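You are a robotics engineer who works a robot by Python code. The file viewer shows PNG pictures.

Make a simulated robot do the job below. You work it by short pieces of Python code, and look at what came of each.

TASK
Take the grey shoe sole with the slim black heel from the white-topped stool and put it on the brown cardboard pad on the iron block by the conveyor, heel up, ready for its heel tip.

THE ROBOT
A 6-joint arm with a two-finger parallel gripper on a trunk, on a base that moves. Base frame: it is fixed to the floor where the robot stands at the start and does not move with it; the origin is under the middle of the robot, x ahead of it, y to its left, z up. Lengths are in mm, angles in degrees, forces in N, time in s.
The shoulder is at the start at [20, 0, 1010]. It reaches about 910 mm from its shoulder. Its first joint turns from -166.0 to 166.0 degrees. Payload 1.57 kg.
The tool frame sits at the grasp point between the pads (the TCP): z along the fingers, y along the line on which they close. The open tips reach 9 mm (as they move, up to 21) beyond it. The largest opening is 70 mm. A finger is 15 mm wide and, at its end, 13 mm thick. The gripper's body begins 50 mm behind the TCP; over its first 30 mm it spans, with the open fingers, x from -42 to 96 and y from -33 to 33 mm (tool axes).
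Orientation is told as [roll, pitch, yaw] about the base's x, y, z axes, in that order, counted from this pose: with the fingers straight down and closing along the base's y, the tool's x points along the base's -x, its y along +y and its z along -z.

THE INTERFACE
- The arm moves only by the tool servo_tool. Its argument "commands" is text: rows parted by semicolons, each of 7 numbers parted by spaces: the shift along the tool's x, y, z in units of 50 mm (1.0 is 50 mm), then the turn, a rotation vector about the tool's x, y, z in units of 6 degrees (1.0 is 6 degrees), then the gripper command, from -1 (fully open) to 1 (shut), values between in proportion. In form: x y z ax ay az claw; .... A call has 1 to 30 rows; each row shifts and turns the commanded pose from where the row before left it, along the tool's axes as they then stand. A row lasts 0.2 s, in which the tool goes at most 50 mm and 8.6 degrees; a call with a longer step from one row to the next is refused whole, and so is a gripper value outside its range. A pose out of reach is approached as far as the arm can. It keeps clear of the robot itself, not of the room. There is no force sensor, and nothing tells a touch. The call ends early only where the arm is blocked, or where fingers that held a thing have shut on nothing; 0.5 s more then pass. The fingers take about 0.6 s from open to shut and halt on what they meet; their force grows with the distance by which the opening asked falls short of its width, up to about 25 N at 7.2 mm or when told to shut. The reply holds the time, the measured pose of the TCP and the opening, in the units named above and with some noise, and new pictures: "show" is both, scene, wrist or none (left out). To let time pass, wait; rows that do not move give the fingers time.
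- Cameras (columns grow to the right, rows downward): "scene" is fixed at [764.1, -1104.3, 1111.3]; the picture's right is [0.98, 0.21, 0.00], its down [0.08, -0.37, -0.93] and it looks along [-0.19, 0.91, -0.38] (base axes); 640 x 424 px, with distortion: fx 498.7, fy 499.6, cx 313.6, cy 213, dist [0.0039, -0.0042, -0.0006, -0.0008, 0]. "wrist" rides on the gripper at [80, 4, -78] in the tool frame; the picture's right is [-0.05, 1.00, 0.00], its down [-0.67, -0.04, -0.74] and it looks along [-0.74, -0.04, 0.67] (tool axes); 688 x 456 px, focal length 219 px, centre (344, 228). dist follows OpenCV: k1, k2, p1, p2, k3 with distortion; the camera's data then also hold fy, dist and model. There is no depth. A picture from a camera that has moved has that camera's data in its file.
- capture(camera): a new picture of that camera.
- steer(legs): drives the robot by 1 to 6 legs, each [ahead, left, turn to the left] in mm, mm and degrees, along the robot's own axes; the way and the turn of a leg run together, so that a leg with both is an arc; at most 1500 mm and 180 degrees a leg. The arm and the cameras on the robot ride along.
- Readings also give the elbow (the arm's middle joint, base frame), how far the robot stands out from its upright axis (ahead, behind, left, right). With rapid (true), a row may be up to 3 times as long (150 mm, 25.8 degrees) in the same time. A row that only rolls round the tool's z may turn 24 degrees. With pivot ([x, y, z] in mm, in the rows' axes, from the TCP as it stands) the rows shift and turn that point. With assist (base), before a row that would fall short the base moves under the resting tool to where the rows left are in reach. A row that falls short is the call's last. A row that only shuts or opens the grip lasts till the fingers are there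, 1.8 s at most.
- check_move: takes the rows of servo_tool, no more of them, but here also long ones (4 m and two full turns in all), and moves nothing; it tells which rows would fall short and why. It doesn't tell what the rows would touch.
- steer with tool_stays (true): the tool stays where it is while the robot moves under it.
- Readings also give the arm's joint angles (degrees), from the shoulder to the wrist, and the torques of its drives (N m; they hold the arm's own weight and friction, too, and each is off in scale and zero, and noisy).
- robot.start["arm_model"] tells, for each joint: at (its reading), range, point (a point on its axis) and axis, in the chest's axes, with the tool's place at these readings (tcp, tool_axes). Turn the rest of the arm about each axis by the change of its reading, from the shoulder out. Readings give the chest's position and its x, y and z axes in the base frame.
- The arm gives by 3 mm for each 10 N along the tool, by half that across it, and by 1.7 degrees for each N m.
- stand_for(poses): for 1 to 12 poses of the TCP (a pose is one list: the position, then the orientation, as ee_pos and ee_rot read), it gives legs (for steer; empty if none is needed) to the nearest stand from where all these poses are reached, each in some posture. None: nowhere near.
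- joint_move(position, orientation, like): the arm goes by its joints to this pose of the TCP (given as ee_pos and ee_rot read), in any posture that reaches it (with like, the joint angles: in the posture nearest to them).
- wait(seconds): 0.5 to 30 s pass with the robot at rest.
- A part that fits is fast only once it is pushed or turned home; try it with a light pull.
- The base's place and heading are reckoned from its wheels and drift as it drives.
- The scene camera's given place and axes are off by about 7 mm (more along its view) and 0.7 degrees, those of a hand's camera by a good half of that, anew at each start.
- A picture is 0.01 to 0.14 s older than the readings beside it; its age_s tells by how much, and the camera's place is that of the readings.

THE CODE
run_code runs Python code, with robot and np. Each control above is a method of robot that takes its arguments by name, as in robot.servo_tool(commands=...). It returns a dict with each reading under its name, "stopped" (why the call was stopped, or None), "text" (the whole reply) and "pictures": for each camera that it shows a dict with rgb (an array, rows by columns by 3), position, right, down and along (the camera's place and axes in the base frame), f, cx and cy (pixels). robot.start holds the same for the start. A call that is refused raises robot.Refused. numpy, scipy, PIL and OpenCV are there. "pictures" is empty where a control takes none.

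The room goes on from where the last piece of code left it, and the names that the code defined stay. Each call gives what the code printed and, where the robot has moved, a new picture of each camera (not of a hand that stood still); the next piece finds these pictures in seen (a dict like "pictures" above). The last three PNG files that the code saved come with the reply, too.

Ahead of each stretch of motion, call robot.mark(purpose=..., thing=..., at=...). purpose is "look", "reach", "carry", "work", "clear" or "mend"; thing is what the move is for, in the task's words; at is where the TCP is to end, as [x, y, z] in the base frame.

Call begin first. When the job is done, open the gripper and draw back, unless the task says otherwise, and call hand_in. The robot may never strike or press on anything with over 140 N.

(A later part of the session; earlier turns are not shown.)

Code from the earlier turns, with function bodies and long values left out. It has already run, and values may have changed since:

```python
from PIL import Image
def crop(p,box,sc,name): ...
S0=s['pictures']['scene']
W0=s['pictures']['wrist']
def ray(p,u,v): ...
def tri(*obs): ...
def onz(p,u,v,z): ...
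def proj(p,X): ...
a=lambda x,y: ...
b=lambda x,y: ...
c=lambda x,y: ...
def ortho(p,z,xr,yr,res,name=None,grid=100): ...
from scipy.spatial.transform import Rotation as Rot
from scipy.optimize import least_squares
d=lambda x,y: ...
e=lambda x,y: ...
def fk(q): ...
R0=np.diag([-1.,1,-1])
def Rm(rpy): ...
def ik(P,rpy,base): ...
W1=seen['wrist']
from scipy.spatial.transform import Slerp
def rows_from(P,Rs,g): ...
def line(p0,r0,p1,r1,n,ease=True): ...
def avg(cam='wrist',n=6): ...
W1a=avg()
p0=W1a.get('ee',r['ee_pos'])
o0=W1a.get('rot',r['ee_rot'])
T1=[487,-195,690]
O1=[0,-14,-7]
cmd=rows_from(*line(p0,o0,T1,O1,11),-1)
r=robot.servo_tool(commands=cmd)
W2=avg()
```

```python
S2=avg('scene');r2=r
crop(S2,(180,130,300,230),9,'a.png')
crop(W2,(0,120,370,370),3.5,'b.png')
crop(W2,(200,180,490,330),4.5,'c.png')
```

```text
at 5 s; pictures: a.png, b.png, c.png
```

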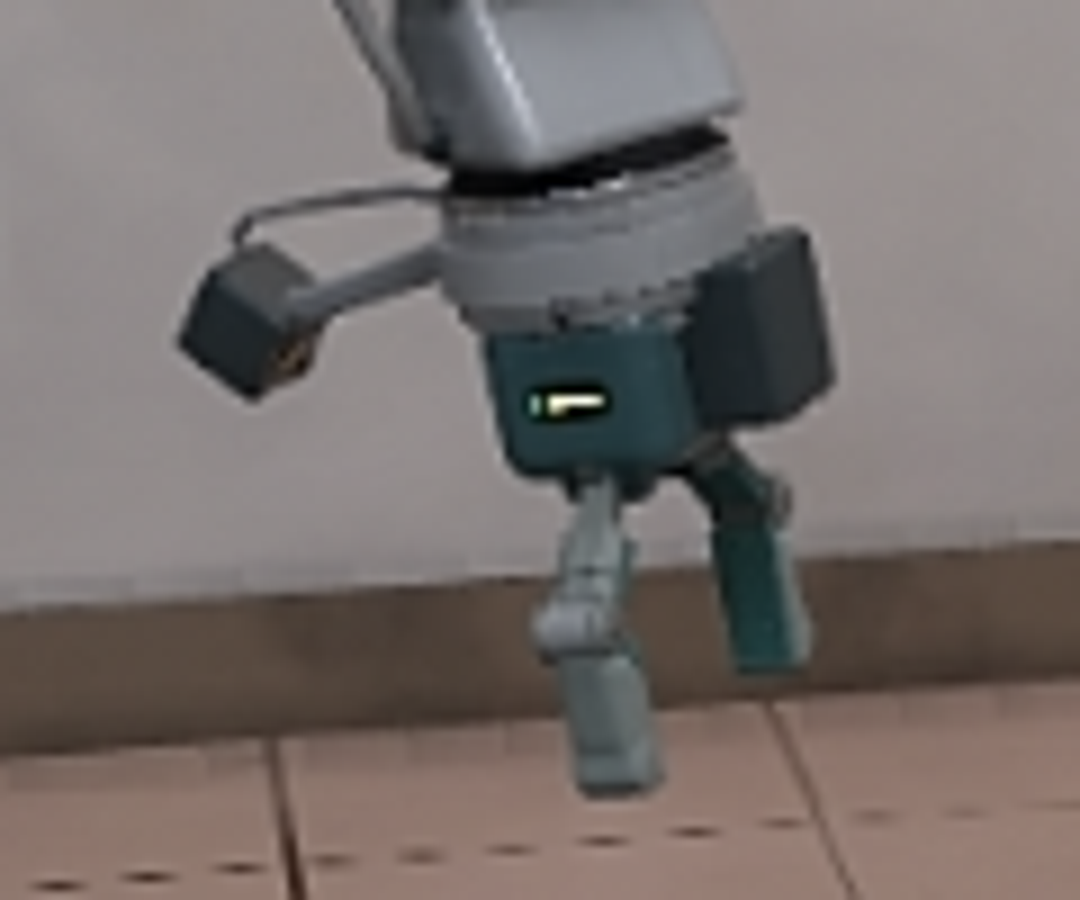

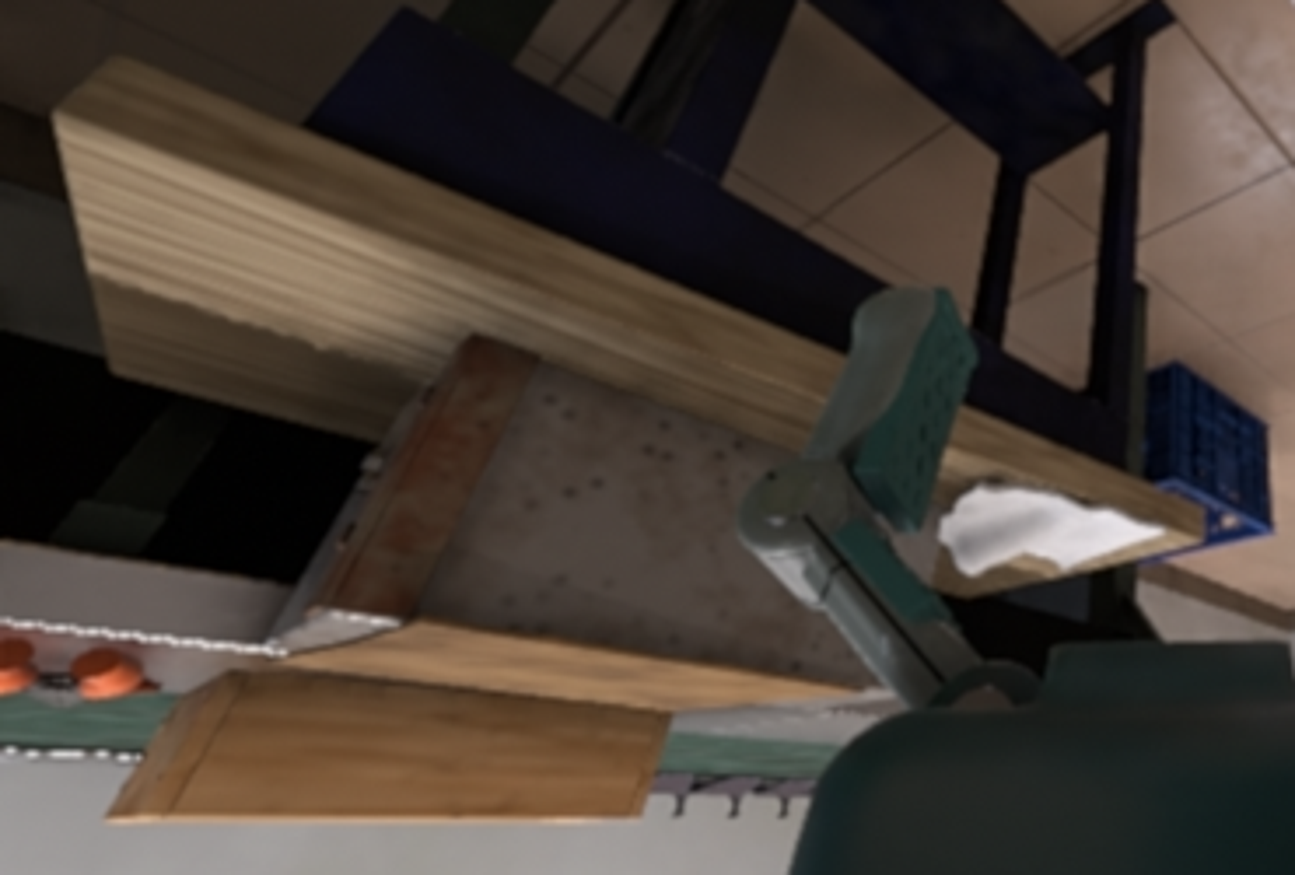

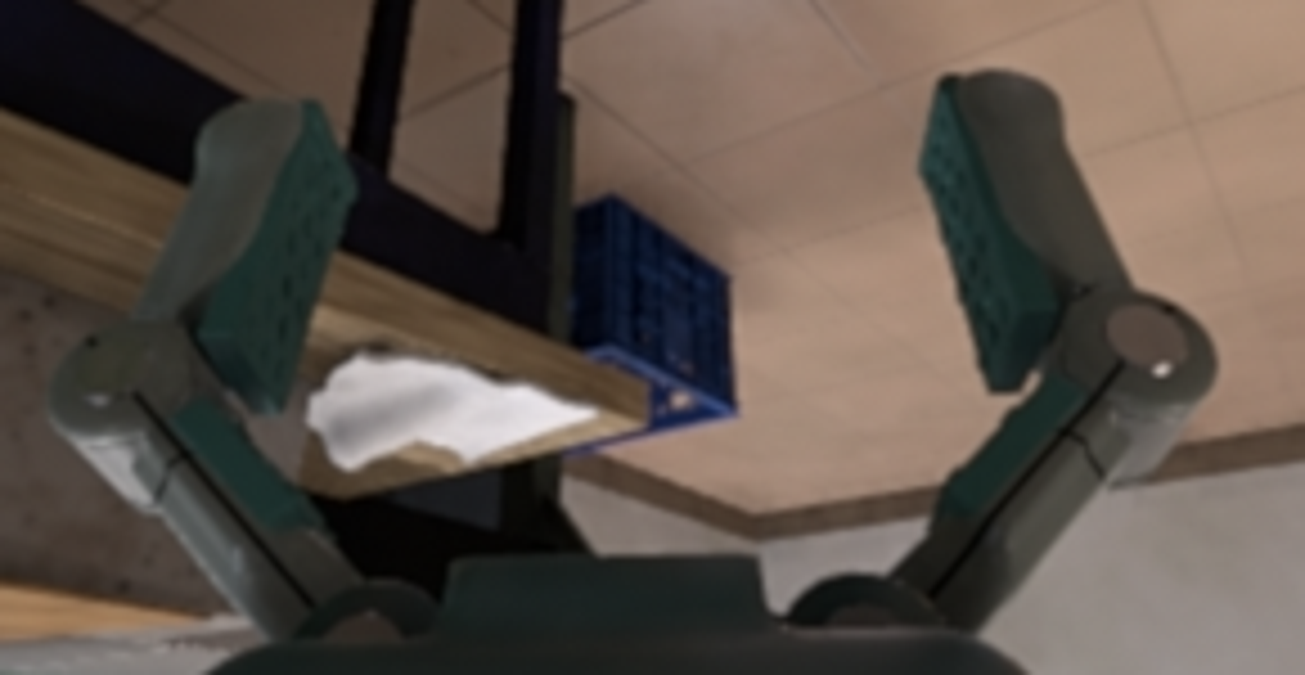

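```python
cams={'S':S0,'W0':W0,'W1':W1,'W2':W2}
def mk(cam,x0,y0,sc): return lambda x,y:(cam,x0+x/sc-.5,y0+y/sc-.5)
A=mk('S',220,240,4);B=mk('W0',310,20,6);C=mk('W0',90,100,4);D=mk('W1',370,0,6);E=mk('W1',120,130,5);F=mk('W2',250,0,3.5);G=mk('W2',0,120,3.5);H=mk('W2',200,180,4.5);I=mk('S',180,130,9);J=mk('W0',0,0,3)
obs=dict(
A=[A(66,155),B(608,64)],B=[A(461,100),B(782,677),D(794,623),F(1131,272)],C=[A(165,340),B(140,468),D(128,364),F(326,68)],
C2=[B(118,600),D(77,530),F(309,268)],D=[B(330,926),D(245,922),F(539,586)],
s1=[A(175,165),B(573,305),D(646,162)],s2=[A(389,141),B(657,609),D(674,538),F(999,196)],s3=[B(203,552),D(178,469),F(408,189)],
heel=[A(431,212),B(328,783),D(297,738),F(563,468)],toeR=[A(128,224),B(382,302),D(436,154)],toeL=[A(158,195),B(460,315),D(521,171)],
pad1=[A(281,230),C(467,444),E(679,263),G(415,618)],pad2=[A(329,516),C(302,508),E(423,369)],pad3=[A(829,196),E(916,537),G(862,691)],
box1=[A(374,474),C(187,605),E(272,497),G(168,821)],box2=[A(1108,362),C(470,737),G(642,817)],box3=[C(77,663),E(100,592),G(107,820)],box4=[C(360,777),E(457,765)],
blk2=[A(918,202),E(947,566)],tab2=[C(938,592),E(1208,517),G(1203,541)],tab3=[C(205,322),E(277,121),G(111,373)],
f1=[B(805,380)],f2=[B(524,900),D(328,948),F(421,581)],f3=[B(874,742),D(716,778),F(712,622)],f4=[B(203,160),D(66,111)],
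)
del obs['f1']
floor=['f2','f3','f4'];stool=['A','B','C','C2','D'];padp=['pad1','pad2','pad3']
Rt2=Rm(r2['ee_rot']);pt2=np.array(r2['ee_pos'])
known=[(pt2+Rt2@[7.5,-34.75,9],H(313,100),2.),(pt2+Rt2@[7.5,34.75,9],H(942,76),2.),(pt2+Rt2@[-7.5,-34.75,9],H(358,185),2.),(pt2+Rt2@[-7.5,34.75,9],H(918,163),2.),
       (pt2+Rt2@[0,34.75,9],I(766,672),1.),(pt2+Rt2@[0,-46,9],I(612,797),1.)]
def adj(name,x):
    p=dict(cams[name]);M=np.array([p['right'],p['down'],p['along']]).T;pos=np.array(p['position'],float)
    e=x[0:6] if name=='S' else x[6:12]
    pos=pos+M@e[:3];M=M@Rot.from_rotvec(np.radians(e[3:])).as_matrix()
    if name!='S':
        k=list(cams).index(name)-1;e=x[12+6*k:18+6*k]
        pos=pos+e[:3];M=Rot.from_rotvec(np.radians(e[3:])).as_matrix()@M
    p['position']=pos;p['right'],p['down'],p['along']=M.T;return p
def BA():
    names=list(obs);nc=12+6*(len(cams)-1)
    sig=np.r_[4,4,7,.45,.45,.45,2.5,2.5,2.5,.3,.3,.3,[3,3,.7,.1,.1,.3],np.tile([.7,.7,.7,.1,.1,.1],len(cams)-2)]
    X0=np.array([tri(*[(cams[c],u,v) for c,u,v in obs[n]])[0] for n in names])
    def f(x):
        cs={n:adj(n,x) for n in cams};X=dict(zip(names,x[nc:].reshape(-1,3)));res=[x[:nc]/sig]
        for n in names:
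            for c,u,v in obs[n]: res.append((proj(cs[c],X[n])-[u,v])/.5)
        for P,(c,u,v),s in known: res.append((proj(cs[c],P)-[u,v])/s)
        res.append([X[n][2]/1 for n in floor])
        z=np.array([X[n][2] for n in stool]);res.append((z-z.mean())/.5)
        z=np.array([X[n][2] for n in padp]);res.append((z-z.mean())/.7)
        return np.concatenate(res)
    s=least_squares(f,np.r_[np.zeros(nc),X0.ravel()],loss='soft_l1',f_scale=1.5)
    print('rms',np.sqrt(np.mean(s.fun**2)).round(2),'max',np.abs(s.fun).max().round(1));print(s.x[:nc].reshape(-1,6).round(2))
    return {n:adj(n,s.x) for n in cams},dict(zip(names,s.x[nc:].reshape(-1,3).round(1))),s.x
np.set_printoptions(suppress=True,linewidth=150)
CS,X,xs=BA()
for n in X: print(n,X[n])
zs=X['B'][2]
for z,nm in ((zs+15,'a.png'),):
    Image.fromarray(np.vstack([ortho(CS[c],z,(390,670),(-185,-65),.33,grid=20) for c in ('W0','W1','W2')])).save(nm)
```

```text
rms 19.37 max 176.9
[[ 7.61  2.49  1.2   0.3   0.44 -0.23]
 [ 1.73 -1.88 -0.67 -0.03 -0.01  0.17]
 [ 3.31  3.36 -0.08 -0.05 -0.08  0.03]
 [-0.17  0.42  0.11  0.02 -0.07 -0.07]
 [-0.12 -0.43 -0.11  0.05  0.23  0.06]]
A [354.1 -33.2 476.2]
B [590.6  95.2 476.3]
C [ 478.4 -217.9  476.2]
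C2 [ 536.6 -234.1  476.2]
D [ 726.2 -129.5  476.2]
s1 [428.2 -35.4 478.5]
s2 [553.2  26.2 477.1]
s3 [ 517.1 -192.8  474.2]
heel [ 609.5 -135.3  524.7]
toeR [ 422.1 -113.8  480.8]
toeL [428.6 -81.3 482.2]
pad1 [ 620.6 -527.8  747.3]
pad2 [ 672.1 -666.9  746.6]
pad3 [ 807.5 -462.9  746.7]
box1 [ 695.4 -721.6  806. ]
box2 [ 872.9 -634.9  804.1]
box3 [ 758.1 -851.6  804.5]
box4 [ 936.4 -762.8  806.5]
blk2 [ 839.6 -451.4  742. ]
tab2 [ 951.9 -293.2  619.7]
tab3 [ 611.3 -761.9  624.4]
f2 [1038.4   92.9    0.1]
f3 [895.7 388.5  -0. ]
f4 [ 444.5 -190.5   -0. ]
at 5 s; pictures: a.png
```

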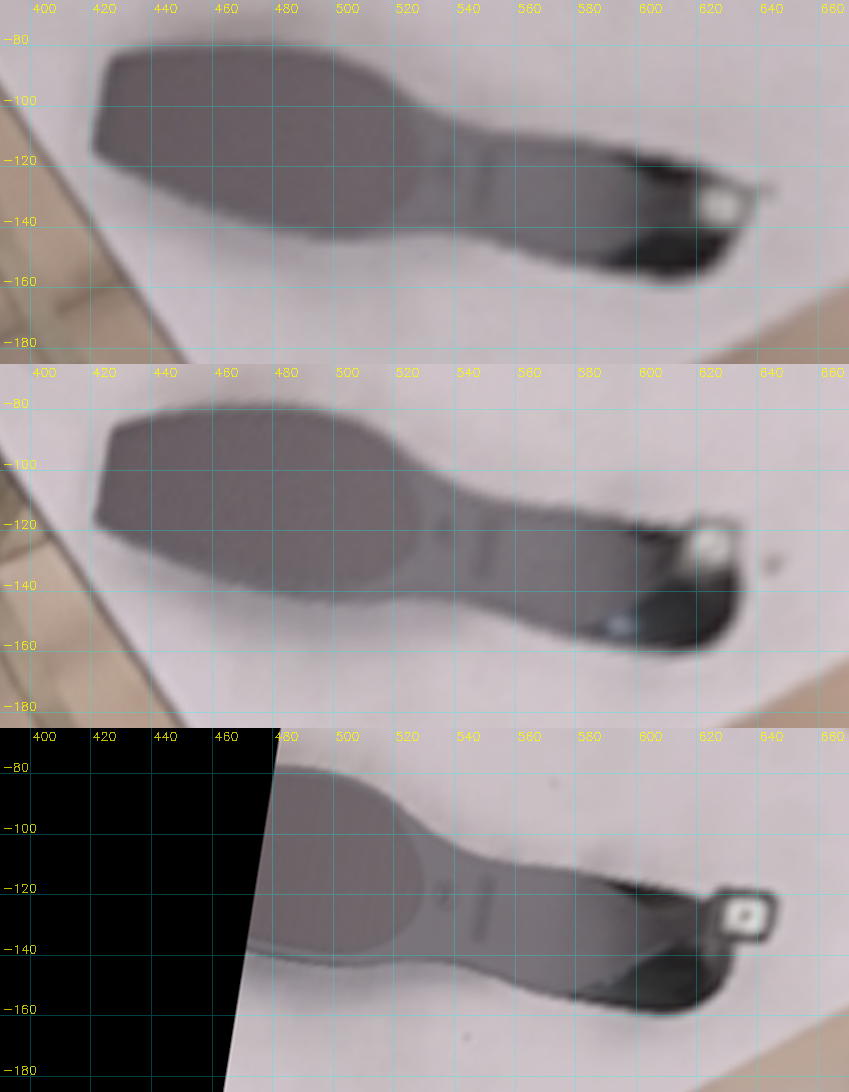

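```python
obs['f2'][2]=F(712,622);obs['f3'][2]=F(984,520)
obs['logo']=[B(350,629),D(333,557),F(594,273)];obs['size']=[B(358,601),D(354,523),F(609,235)]
CS,X,xs=BA()
for n in X: print(n,X[n],[np.round(proj(CS[c],X[n])-[u,v],1).tolist() for c,u,v in obs[n]])
for P,(c,u,v),s in known: print(c,(proj(CS[c],P)-[u,v]).round(1))
zs=X['B'][2]
Image.fromarray(np.vstack([ortho(CS[c],zs+15,(390,670),(-185,-65),.33,grid=20) for c in ('W0','W1','W2')])).save('a.png')
base=(75.6,-146.2)
for t in (22,25,28):
    print(t,ik([546,-126,500],[0,-t,-11],base),ik([520,-121,570],[0,-t,-11],base),ik([757,-571,772],[0,-t,-19],base),ik([757,-571,820],[0,-t,-19],base))
```

```text
rms 10.28 max 119.3
[[ 8.62  0.61  1.63  0.18  0.37 -0.26]
 [ 1.67 -1.94 -0.49 -0.07 -0.01  0.06]
 [ 2.63  2.13 -0.    0.02 -0.09  0.1 ]
 [-0.19  0.15  0.03  0.04 -0.06 -0.04]
 [-0.04 -0.12 -0.11 -0.05  0.28  0.01]]
A [353.7 -34.4 475.8] [[0.1, -0.2], [-0.2, -0.1]]
B [590.1  93.8 475.9] [[0.2, -0.1], [0.2, -0.1], [-0.2, -0.2], [0.0, 0.1]]
C [ 478.4 -218.8  475.9] [[0.7, 0.1], [0.3, -0.5], [0.1, -0.5], [-0.2, 0.1]]
C2 [ 536.7 -234.9  475.9] [[0.2, 0.3], [-0.0, -0.1], [-0.0, -0.1]]
D [ 726.1 -130.1  475.9] [[0.1, 0.1], [-0.2, -0.4], [0.1, 0.2]]
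s1 [427.9 -36.3 478. ] [[0.3, -0.1], [-0.2, 0.0], [0.1, -0.3]]
s2 [552.9  25.  476.6] [[-0.2, 0.1], [0.4, -0.2], [-0.2, -0.0], [-0.1, 0.2]]
s3 [ 516.9 -193.7  474.4] [[-0.1, 0.0], [0.0, 0.0], [0.0, -0.1]]
heel [ 609.2 -136.   524.6] [[-0.0, 0.1], [0.2, 0.1], [0.2, -0.3], [-0.1, 0.1]]
toeR [ 421.9 -114.8  480.6] [[0.1, -0.1], [0.0, -0.1], [-0.1, -0.0]]
toeL [428.4 -82.3 481.9] [[-0.7, 0.2], [0.1, 0.2], [0.1, 0.2]]
pad1 [ 620.8 -527.9  748. ] [[-1.9, 0.3], [-0.2, -0.4], [-0.3, 0.2], [1.6, 0.3]]
pad2 [ 672.4 -666.6  747.3] [[0.3, -0.1], [-0.5, -0.2], [-0.1, -0.4]]
pad3 [ 807.5 -462.7  747.3] [[-0.2, 0.2], [-0.2, 0.1], [0.4, 0.8]]
box1 [ 695.8 -721.1  806.8] [[0.2, -0.1], [0.4, 0.2], [0.4, 0.8], [-5.5, -1.5]]
box2 [ 873.  -634.5  805. ] [[0.1, 0.0], [0.2, -0.6], [-0.2, 0.2]]
box3 [ 757.1 -848.9  806.5] [[0.0, 0.2], [0.0, -0.1], [-0.0, -0.0]]
box4 [ 936.3 -761.6  807.5] [[0.1, 0.2], [-0.1, -0.1]]
blk2 [ 839.5 -451.1  742.5] [[-0.0, 0.0], [-0.0, -0.0]]
tab2 [ 952.2 -293.3  619.6] [[-0.4, -0.5], [0.3, 0.6], [0.0, -0.0]]
tab3 [ 610.7 -760.2  626.9] [[-0.0, 0.4], [-0.1, -0.4], [-0.0, -0.0]]
f2 [1038.1  101.8    0.1] [[0.7, 0.7], [0.6, 0.6], [-15.4, -42.1]]
f3 [893.7 391.2   0. ] [[-0.5, 1.7], [-1.1, 1.0], [0.9, -59.6]]
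f4 [ 444.7 -191.8   -0. ] [[-0.4, -0.1], [0.4, 0.2]]
logo [ 549.  -125.1  490.6] [[-0.1, -0.0], [0.3, 0.2], [-0.1, -0.1]]
size [ 534.3 -122.3  495.9] [[-0.1, 0.1], [-0.3, -0.1], [0.2, 0.0]]
W2 [ 2.8 -0.7]
W2 [-1.8 -1.1]
W2 [0.7 0.4]
W2 [-0.7  0.5]
S [-0.6 -0.8]
S [ 0.1 -0.6]
22 (array([ -5.,  80.,  -0., 103.,  14., -25.,   2.]), np.float64(0.0)) (array([ -6.,  69.,   0., 117.,  14., -27.,   3.]), np.float64(0.0)) (array([ 34.,  83.,   0.,  24.,   7.,  52., -18.]), np.float64(0.0)) (array([ 34.,  77.,   0.,  28.,   7.,  54., -18.]), np.float64(0.0))
25 (array([ -5.,  80.,   0., 104.,  14., -29.,   3.]), np.float64(0.0)) (array([ -7.,  69.,  -0., 117.,  14., -31.,   4.]), np.float64(0.0)) (array([ 34.,  79.,   0.,  33.,   9.,  44., -20.]), np.float64(0.0)) (array([ 34.,  74.,   0.,  36.,   9.,  47., -20.]), np.float64(0.0))
28 (array([ -6.,  81.,   0., 105.,  14., -34.,   3.]), np.float64(0.0)) (array([ -7.,  70.,  -0., 118.,  14., -36.,   4.]), np.float64(0.0)) (array([ 34.,  76.,   0.,  40.,  12.,  38., -23.]), np.float64(0.0)) (array([ 34.,  71.,   0.,  42.,  11.,  41., -22.]), np.float64(0.0))
at 5 s; pictures: a.png
```

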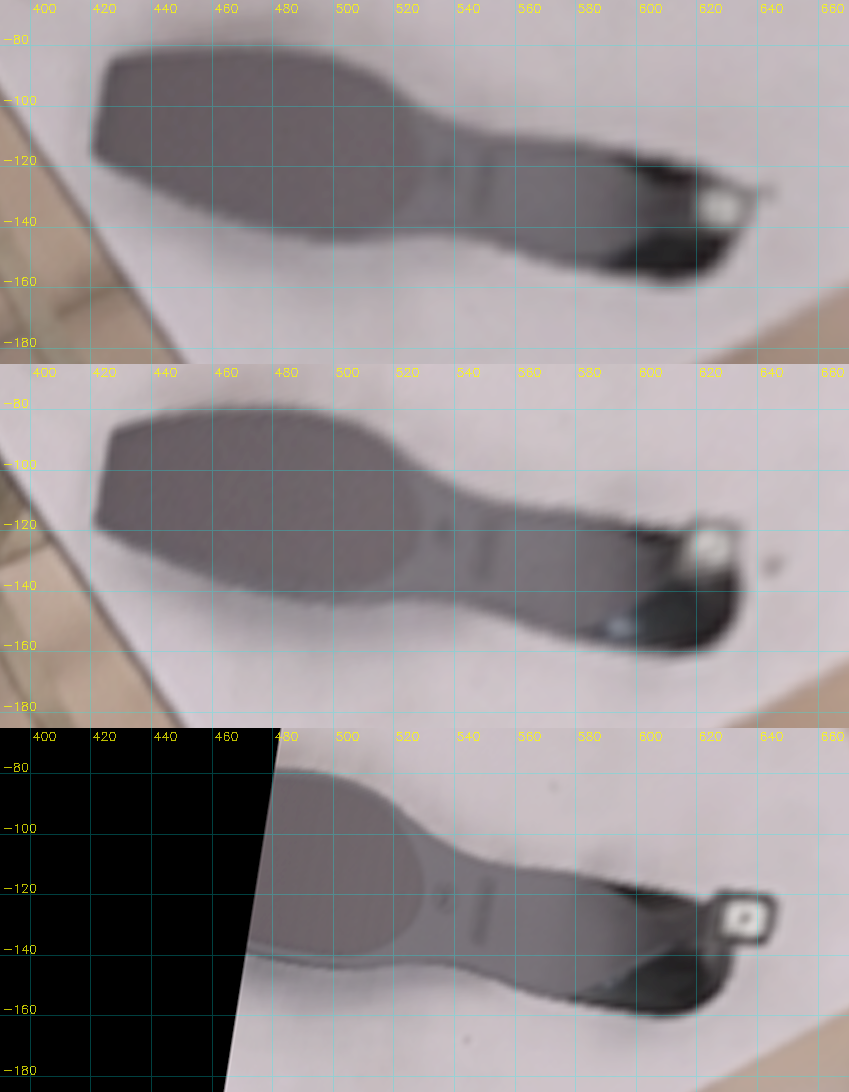

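```python
obs['f2']=obs['f2'][:2];obs['f3']=obs['f3'][:2];obs['box1']=obs['box1'][:3];padp=['pad2','pad3']
CS,X,xs=BA()
for n in ('B','heel','toeR','toeL','logo','size','pad1','pad2','pad3','blk2'): print(n,X[n])
OG=[0,-28,-11.5];PG=np.array([539.5,-124,499]);PRE=PG-95*Rm(OG)[:,2]
def ikq(P,R,q0):
    Pc=np.array(chA)@(np.array(P)-chP)
    R=np.array(chA)@R
    def f(q):
        p,r=fk(q);return np.r_[p-Pc,300*Rot.from_matrix(r.T@R).as_rotvec(),q[2]]
    r=least_squares(f,np.array(q0,float));return r.x,np.linalg.norm(r.fun)
chP=np.array(r2['chest position']);chA=np.array(r2['chest axes'])
def fkw(q):
    p,R=fk(q);return chP+chA.T@p,Rot.from_matrix(chA.T@R).as_matrix()
q0=np.array(r2['joint angles']);q1,err=ikq(PRE,Rm(OG),[-7,70,0,118,14,-36,4]);print(PRE,q1.round(1),err,fkw(q0)[0],r2['ee_pos'])
ts=np.linspace(0,1,9);ts=.5*ts+.5*(3*ts**2-2*ts**3)
PP=[fkw(q0+t*(q1-q0)) for t in ts]
print(np.array([p for p,_ in PP]).round(0))
cmd=rows_from([p for p,_ in PP],[R for _,R in PP],-1)
print(robot.check_move(commands=cmd)['text'])
```

```text
rms 0.55 max 2.7
[[ 5.56 -0.35  2.88  0.18  0.51 -0.34]
 [ 1.46 -2.23  0.28 -0.11  0.03  0.1 ]
 [ 3.23  1.2   0.09  0.05 -0.06  0.08]
 [ 0.08  0.09 -0.05  0.04 -0.03 -0.05]
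 [-0.28 -0.01 -0.22 -0.08  0.09  0.02]]
B [590.7  92.6 477.5]
heel [ 609.4 -136.5  526.2]
toeR [ 422.6 -115.3  482. ]
toeL [429.1 -82.9 483.4]
logo [ 548.7 -126.   494. ]
size [ 534.1 -123.2  499.2]
pad1 [ 620.3 -527.   748.7]
pad2 [ 671.1 -665.2  747.6]
pad3 [ 806.2 -461.8  747.8]
blk2 [ 838.2 -450.5  743.5]
[ 495.79555566 -115.1082303   582.88002132] [ -8.7  68.    0.  123.4  15.1 -38.8   6.3] 1.6475870718189546e-13 [ 477.93501813 -221.09372275  758.50917941] [477.8, -220.5, 756.7]
[[ 478. -221.  759.]
 [ 483. -216.  743.]
 [ 490. -207.  722.]
 [ 496. -195.  696.]
 [ 501. -179.  669.]
 [ 503. -161.  642.]
 [ 503. -143.  617.]
 [ 499. -127.  597.]
 [ 496. -115.  583.]]
every row is in reach
at 5 s; pictures: scene, wrist
```

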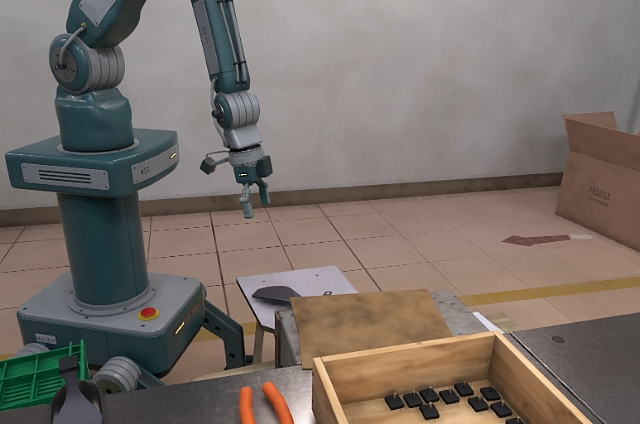

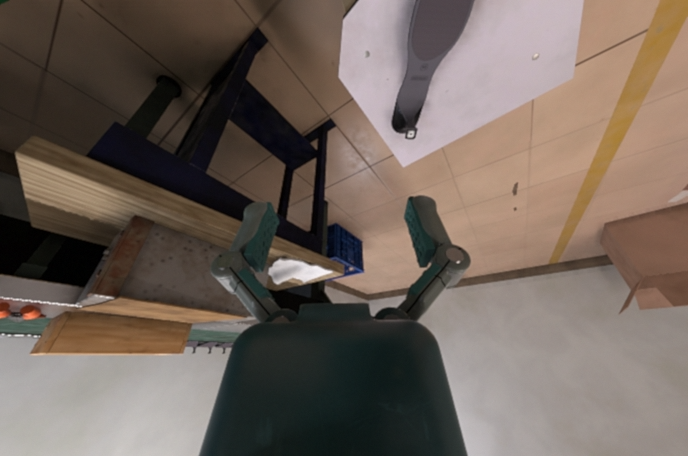

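```python
robot.mark(purpose="reach",thing="grey shoe sole",at=PG.tolist())
r=robot.servo_tool(commands=cmd);print(r['text']);r3=r
W3=avg();S3=avg('scene')
crop(W3,(130,40,560,260),3,'a.png')
crop(S3,(200,200,380,330),6,'b.png')
```

```text
t: 7.0
ee_pos: [495.1, -112.6, 581.8]
ee_rot: [-0.3, -27.9, -11.5]
finger_gap: 69.5
joint angles: [-9.0, 68.0, 0.0, 123.3, 15.7, -38.7, 6.2]
joint torques: [-0.63, -18.9, 0.12, 0.5, -0.06, -0.69, 0.05]
elbow: [440.1, -87.9, 1111.0]
joints allow a turn about the tool's z of: [160.0, -180.0]
robot x, y, heading: [77.3, -142.4, 0.2]
stands out: [442.0, 367.0, 329.0, 317.0]
chest position: [76.1, -145.6, 1009.2]
chest axes: [[1.0, 0.0039, -0.0014], [-0.0039, 1.0, -0.001], [0.0014, 0.001, 1.0]]
at 7 s; pictures: scene, wrist, a.png, b.png
```

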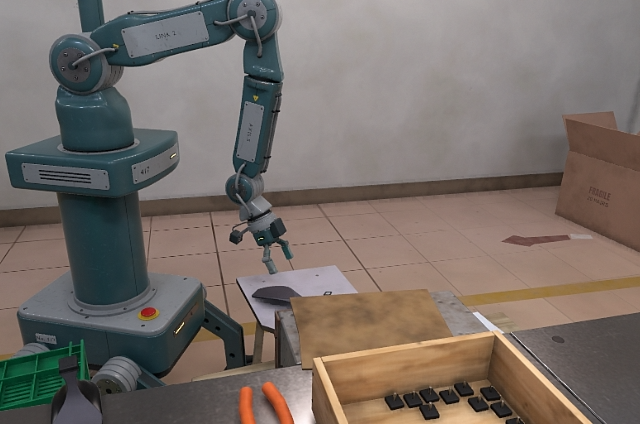

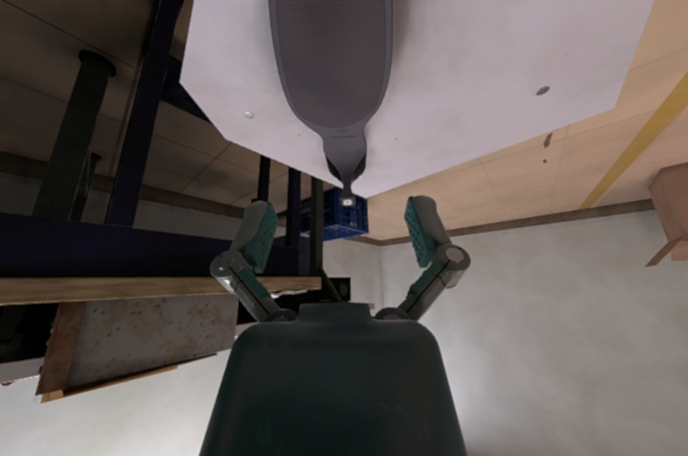

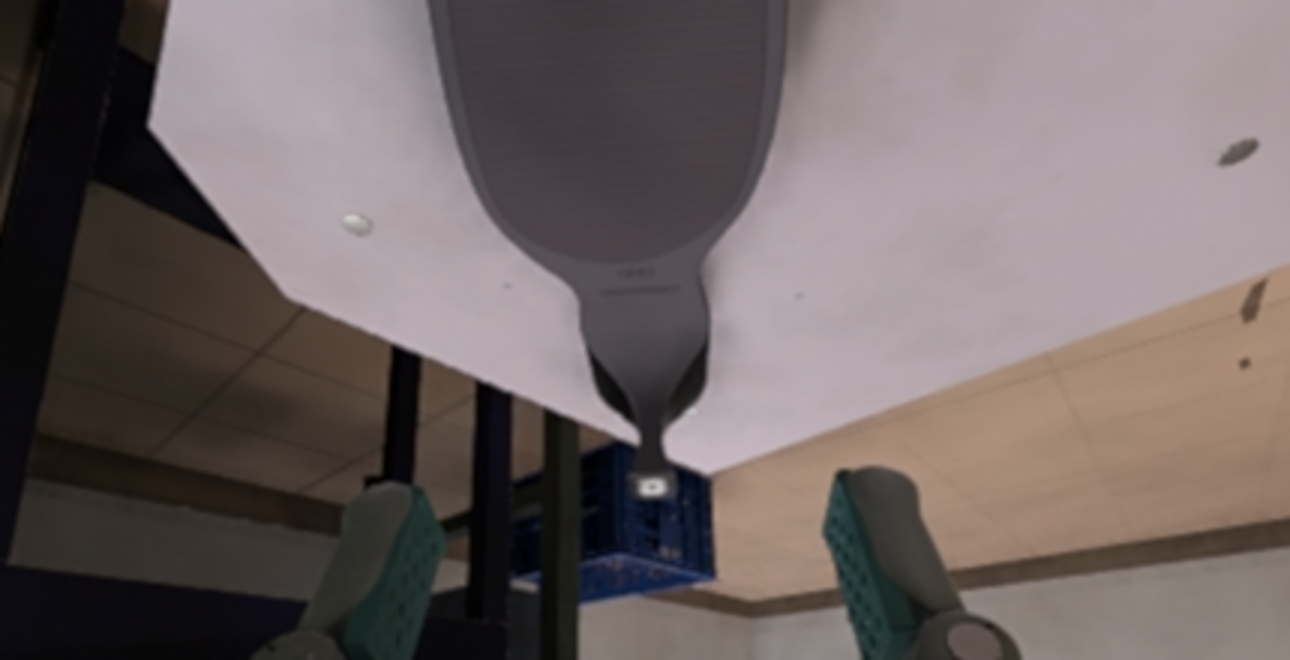

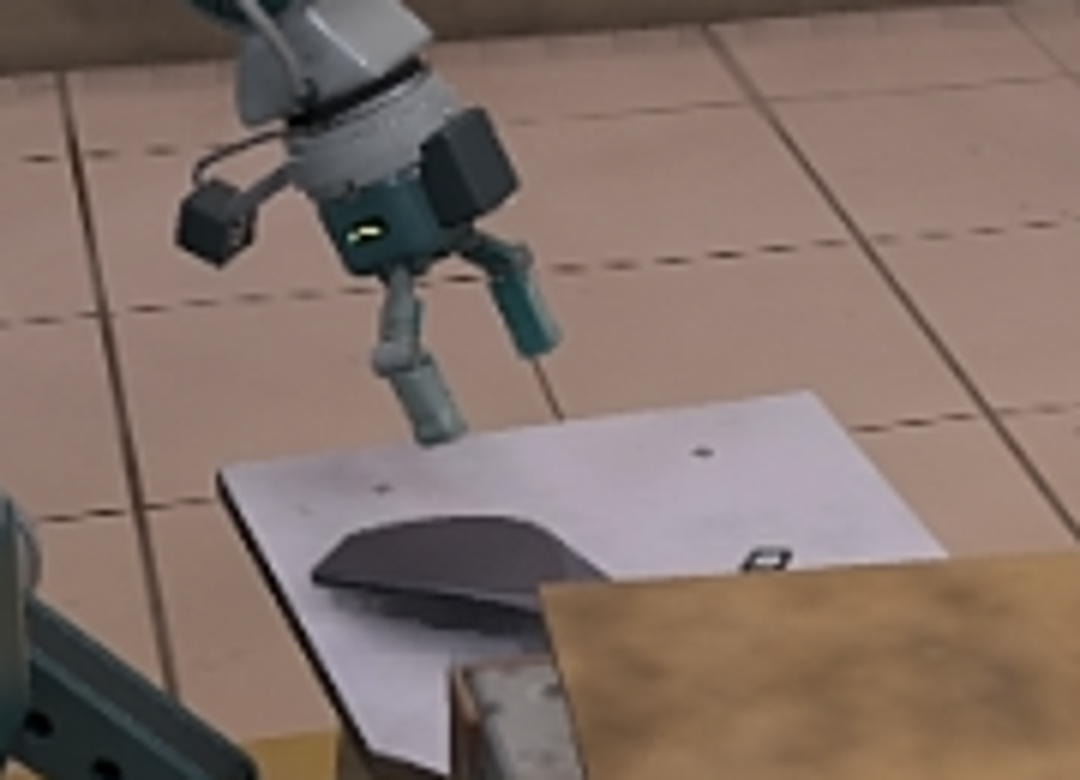

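```python
cams['W3']=W3;K=mk('W3',130,40,3);L=mk('S',200,200,6)
for n,q in dict(C2=(147,124),s3=(356,224),s2=(1238,152),heel=(652,486),logo=(640,291),size=(636,272),D=(706,475)).items(): obs[n].append(K(*q))
obs['C2'][-1]=K(283,293);obs['C'].append(K(147,124))
obs['d1']=[F(481,277),K(507,286)];obs['d2']=[F(690,318),K(799,296)];stool=['A','B','C','C2','D','d1','d2']
Rt3=Rm(r3['ee_rot']);pt3=np.array(r3['ee_pos'])
known+= [(pt3+Rt3@[0,34.75,9],L(538,352),1.),(pt3+Rt3@[0,-46,9],L(436,443),1.)]
CS,X,xs=BA()
for n in X: print(n,X[n],[np.round(proj(CS[c],X[n])-[u,v],1).tolist() for c,u,v in obs[n]])
for P,(c,u,v),s in known: print(c,(proj(CS[c],P)-[u,v]).round(1))
zs=X['B'][2]
Image.fromarray(np.vstack([ortho(CS[c],X['logo'][2],(390,670),(-185,-65),.33,grid=20) for c in ('W1','W2','W3')])).save('a.png')
```

```text
rms 0.57 max 2.9
[[ 5.12  0.24  3.02  0.24  0.56 -0.41]
 [ 0.77 -2.67 -0.21 -0.22  0.12  0.15]
 [ 3.15  1.52  0.14  0.05 -0.07  0.05]
 [ 0.12  0.12 -0.08  0.05 -0.03 -0.08]
 [ 0.06  0.33 -0.14 -0.03  0.06  0.01]
 [-0.44 -0.4  -0.21 -0.05  0.03  0.02]]
A [355.2 -34.4 478.2] [[0.1, -0.4], [-0.2, -0.1]]
B [591.2  93.6 478.3] [[0.1, -0.0], [0.1, -0.0], [-0.3, -0.1], [0.1, 0.0]]
C [ 479.9 -218.2  478.3] [[0.9, -0.1], [0.3, -0.2], [0.2, -0.2], [-0.2, 0.2], [-0.1, -0.2]]
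C2 [ 537.3 -234.3  478.1] [[0.2, 0.3], [0.0, -0.2], [-0.3, -0.6], [0.0, 0.5]]
D [ 726.4 -130.6  478.4] [[-0.2, 0.1], [-0.4, -0.4], [-0.4, -0.1], [0.8, 0.0]]
s1 [429.2 -36.3 480. ] [[0.3, -0.0], [-0.2, 0.1], [0.1, -0.2]]
s2 [553.9  24.8 479.5] [[-0.3, -0.1], [0.4, -0.1], [-0.1, 0.1], [0.3, 0.2], [-0.1, -0.1]]
s3 [ 517.5 -193.2  478.7] [[-0.1, 0.2], [0.2, 0.2], [0.1, -0.0], [-0.1, -0.1]]
heel [ 610.1 -135.6  526.3] [[0.1, 0.3], [0.2, 0.1], [0.3, -0.2], [-0.1, 0.0], [-0.1, 0.1]]
toeR [ 423.1 -114.6  482.5] [[0.1, -0.1], [-0.0, -0.1], [-0.0, -0.0]]
toeL [429.6 -82.2 483.9] [[-0.8, 0.2], [0.1, 0.2], [0.2, 0.3]]
pad1 [ 620.3 -526.8  748.8] [[-1.4, 0.3], [-0.2, -0.4], [-0.2, 0.1], [1.1, 0.7]]
pad2 [ 671.2 -665.   747.8] [[0.7, -0.3], [-0.7, -0.3], [-0.2, -0.6]]
pad3 [ 806.4 -461.7  748.2] [[-0.2, 0.4], [-0.0, -0.0], [0.3, 0.3]]
box1 [ 693.6 -719.5  806.7] [[-0.0, 0.0], [0.0, -0.1], [0.1, 0.2]]
box2 [ 871.4 -633.1  806. ] [[0.1, -0.2], [0.2, -0.5], [-0.3, -0.1]]
box3 [ 756.3 -846.7  806.5] [[0.1, 0.3], [0.1, -0.0], [-0.1, -0.2]]
box4 [ 934.9 -760.1  807.9] [[0.1, 0.2], [-0.1, -0.2]]
blk2 [ 838.3 -450.4  744.1] [[-0.0, -0.0], [0.0, 0.0]]
tab2 [ 949.5 -292.3  623.6] [[-0.3, -0.5], [0.5, 0.7], [-0.1, -0.1]]
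tab3 [ 612.  -759.3  626.3] [[0.1, 0.6], [-0.0, -0.1], [-0.1, -0.2]]
f2 [1037.5  100.     0. ] [[0.1, 0.0], [-0.1, -0.1]]
f3 [890.  395.9   0. ] [[0.2, 0.3], [-0.2, -0.4]]
f4 [ 447.2 -189.9   -0. ] [[-0.4, -0.2], [0.3, 0.2]]
logo [ 551.7 -124.   489.2] [[0.1, 0.1], [0.1, 0.6], [-0.1, -0.3], [-0.1, 0.0]]
size [ 536.8 -121.3  494.6] [[0.1, 0.2], [-0.4, 0.3], [0.2, -0.2], [-0.1, 0.0]]
d1 [ 552.2 -166.   478.3] [[0.1, 0.1], [0.0, -0.1]]
d2 [581.9 -79.  478.5] [[-0.2, 0.2], [0.1, -0.2]]
W2 [ 2.7 -0.6]
W2 [-1.4 -1.3]
W2 [0.6 0.4]
W2 [-0.4  0.3]
S [-0.6 -0.2]
S [0.2 0. ]
S [-0.6  0.1]
S [ 0.5 -0.1]
at 7 s; pictures: a.png
```

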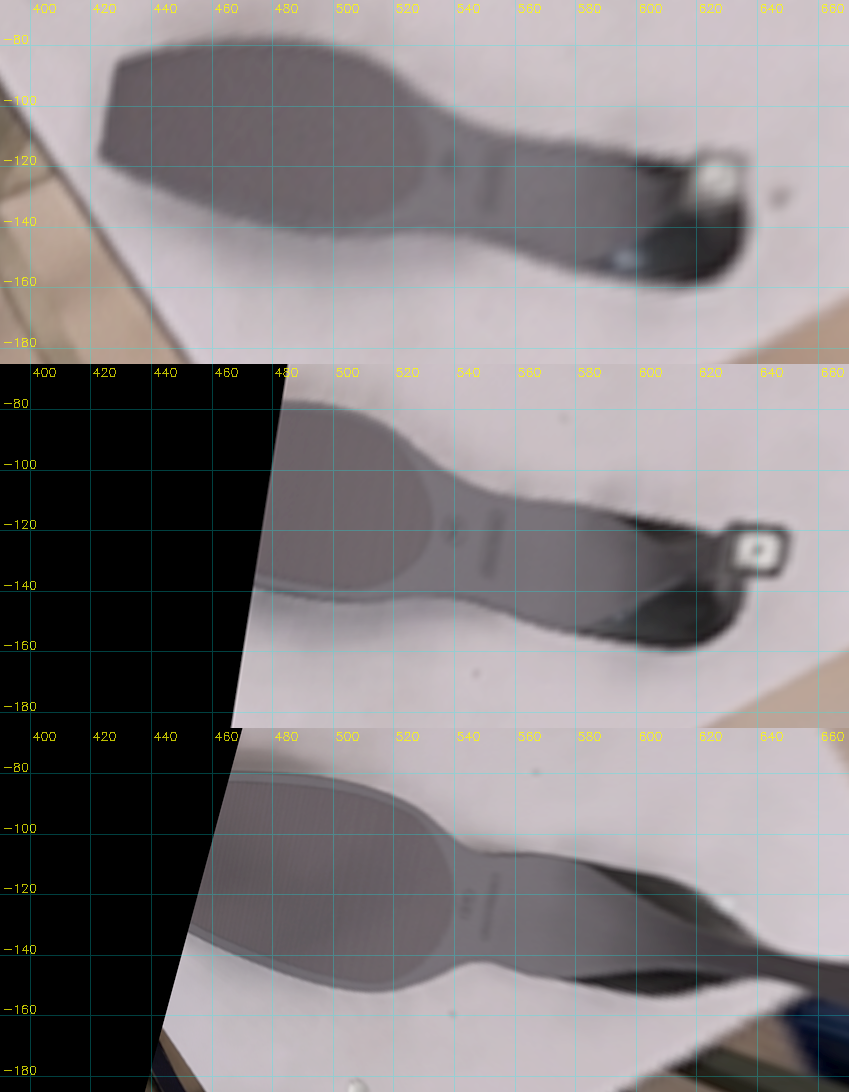

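```python
Mc=R0.T@np.array([W0['right'],W0['down'],W0['along']]).T   # camera axes in the tool frame
def tcp_from_cam(p):
    R=Rot.from_matrix(np.array([p['right'],p['down'],p['along']]).T@Mc.T).as_matrix()
    return np.array(p['position'])-R@[80,4,-78],R
def rpy(R): return Rot.from_matrix(R@R0.T).as_euler('xyz',degrees=True)
def est(r,p):
    pc,Rc=tcp_from_cam(p)
    print('cam',pc.round(1),rpy(Rc).round(2),'read',r['ee_pos'],r['ee_rot'])
    return (pc+np.array(r['ee_pos']))/2,(rpy(Rc)+np.array(r['ee_rot']))/2
p0,o0=est(r3,W3)
PG=np.array([542.4,-122.8,500.0]);OG=[0,-28,-11.4]
cmd=rows_from(*line(p0,o0,PG,OG,7),np.linspace(-1,-.6,7))
ck=robot.check_move(commands=cmd)['text'];print(ck)
if ck.startswith('every row'):
    robot.mark(purpose="reach",thing="grey shoe sole",at=PG.tolist())
    r=robot.servo_tool(commands=cmd);print(r['text']);r4=r
    W4=avg();S4=avg('scene');est(r4,W4)
    crop(W4,(180,120,520,330),3.5,'a.png');crop(S4,(200,220,380,340),6,'b.png')
```

```text
cam [ 497.  -111.5  582.2] [ -0.17 -27.86 -11.58] read [495.1, -112.6, 581.8] [-0.3, -27.9, -11.5]
every row is in reach
t: 8.8
ee_pos: [542.6, -124.2, 499.6]
ee_rot: [-0.1, -27.9, -11.0]
finger_gap: 55.9
joint angles: [-5.9, 80.9, 0.0, 105.4, 14.3, -34.1, 3.4]
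joint torques: [-0.22, -21.61, 0.07, -0.28, -0.02, -0.64, 0.06]
elbow: [457.9, -107.1, 1033.6]
joints allow a turn about the tool's z of: [160.0, -170.0]
robot x, y, heading: [77.2, -142.4, 0.2]
stands out: [490.0, 367.0, 329.0, 317.0]
chest position: [76.2, -145.8, 1009.2]
chest axes: [[1.0, 0.004, -0.0015], [-0.004, 1.0, -0.0009], [0.0015, 0.0009, 1.0]]
cam [ 543.1 -123.6  499.9] [ -0.05 -28.03 -10.95] read [542.6, -124.2, 499.6] [-0.1, -27.9, -11.0]
at 9 s; pictures: scene, wrist, a.png, b.png
```

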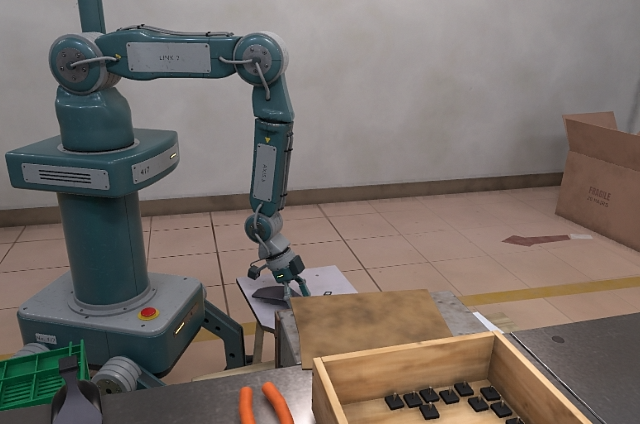

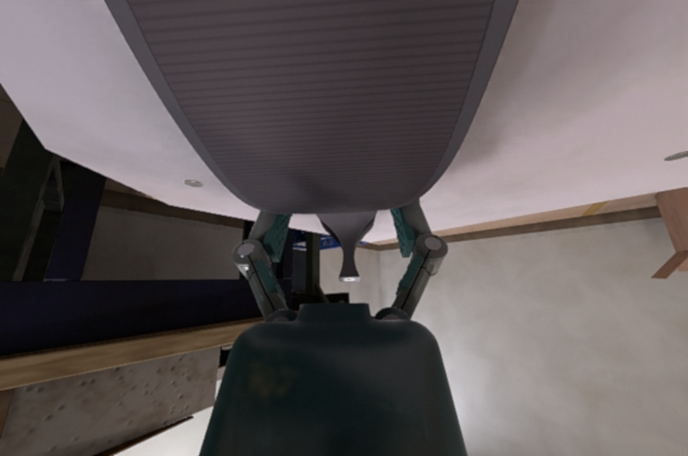

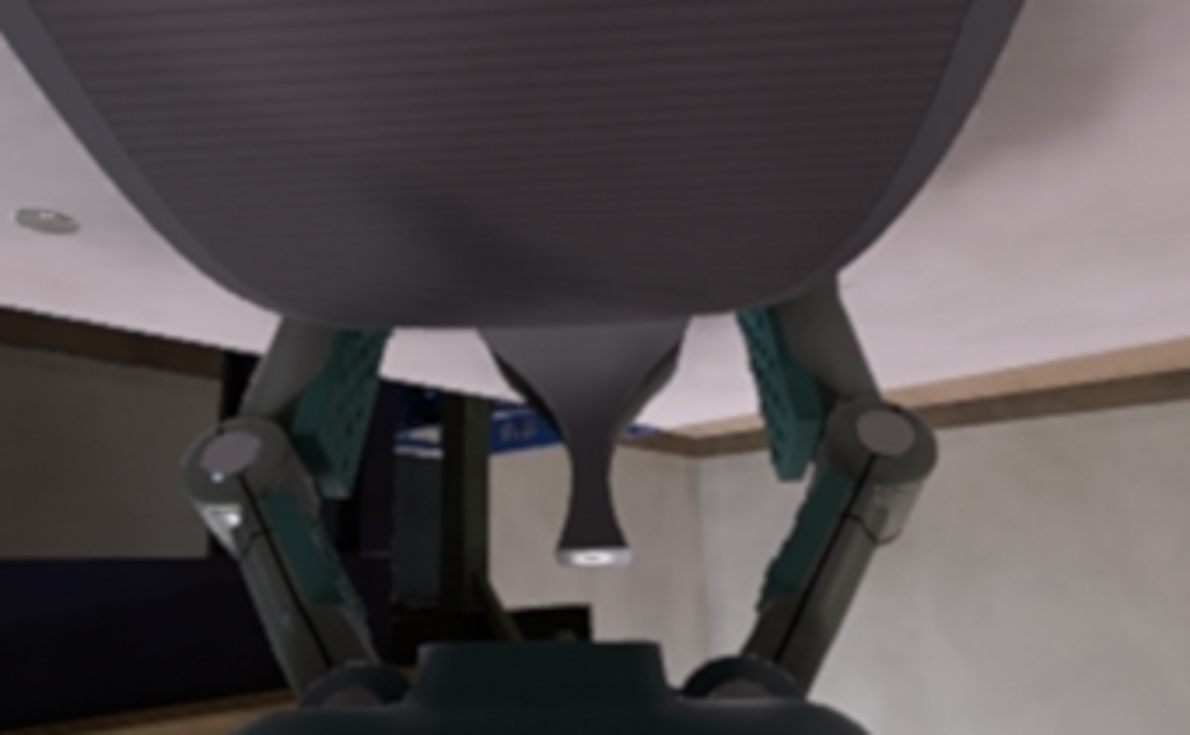

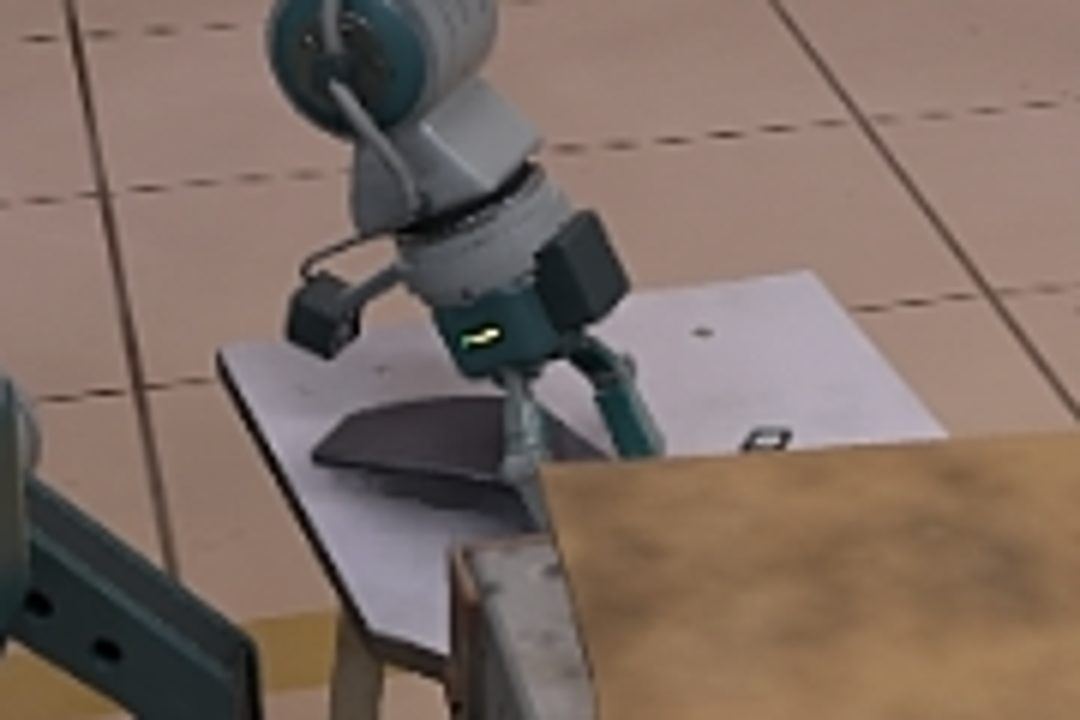

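```python
robot.mark(purpose="reach",thing="grey shoe sole",at=PG.tolist())
r=robot.servo_tool(commands="0 0.02 0 0 0 0 -0.15; 0 0 0 0 0 0 1");print(r['text']);r5=r
W5=avg();S5=avg('scene');est(r5,W5)
crop(W5,(180,120,520,330),3.5,'a.png');crop(S5,(200,220,380,340),6,'b.png')
Image.fromarray(np.hstack([ortho(CS[c],748,(580,900),(-740,-420),.5,grid=50) for c in ('S','W1')])).save('c.png')
```

```text
t: 9.9
ee_pos: [542.4, -121.7, 501.2]
ee_rot: [0.1, -27.9, -11.4]
finger_gap: 41.3
joint angles: [-6.1, 80.8, 0.0, 105.6, 14.4, -34.2, 3.8]
joint torques: [-0.51, -19.48, 0.01, 0.38, -0.06, -0.42, -0.02]
elbow: [458.0, -105.9, 1029.5]
joints allow a turn about the tool's z of: [160.0, -170.0]
robot x, y, heading: [77.3, -142.4, 0.2]
stands out: [490.0, 367.0, 329.0, 317.0]
chest position: [76.1, -145.7, 1009.2]
chest axes: [[1.0, 0.004, -0.0015], [-0.004, 1.0, -0.0009], [0.0015, 0.0009, 1.0]]
cam [ 542.8 -121.9  500.1] [  0.3  -28.02 -11.39] read [542.4, -121.7, 501.2] [0.1, -27.9, -11.4]
at 10 s; pictures: scene, wrist, a.png, b.png, c.png
```

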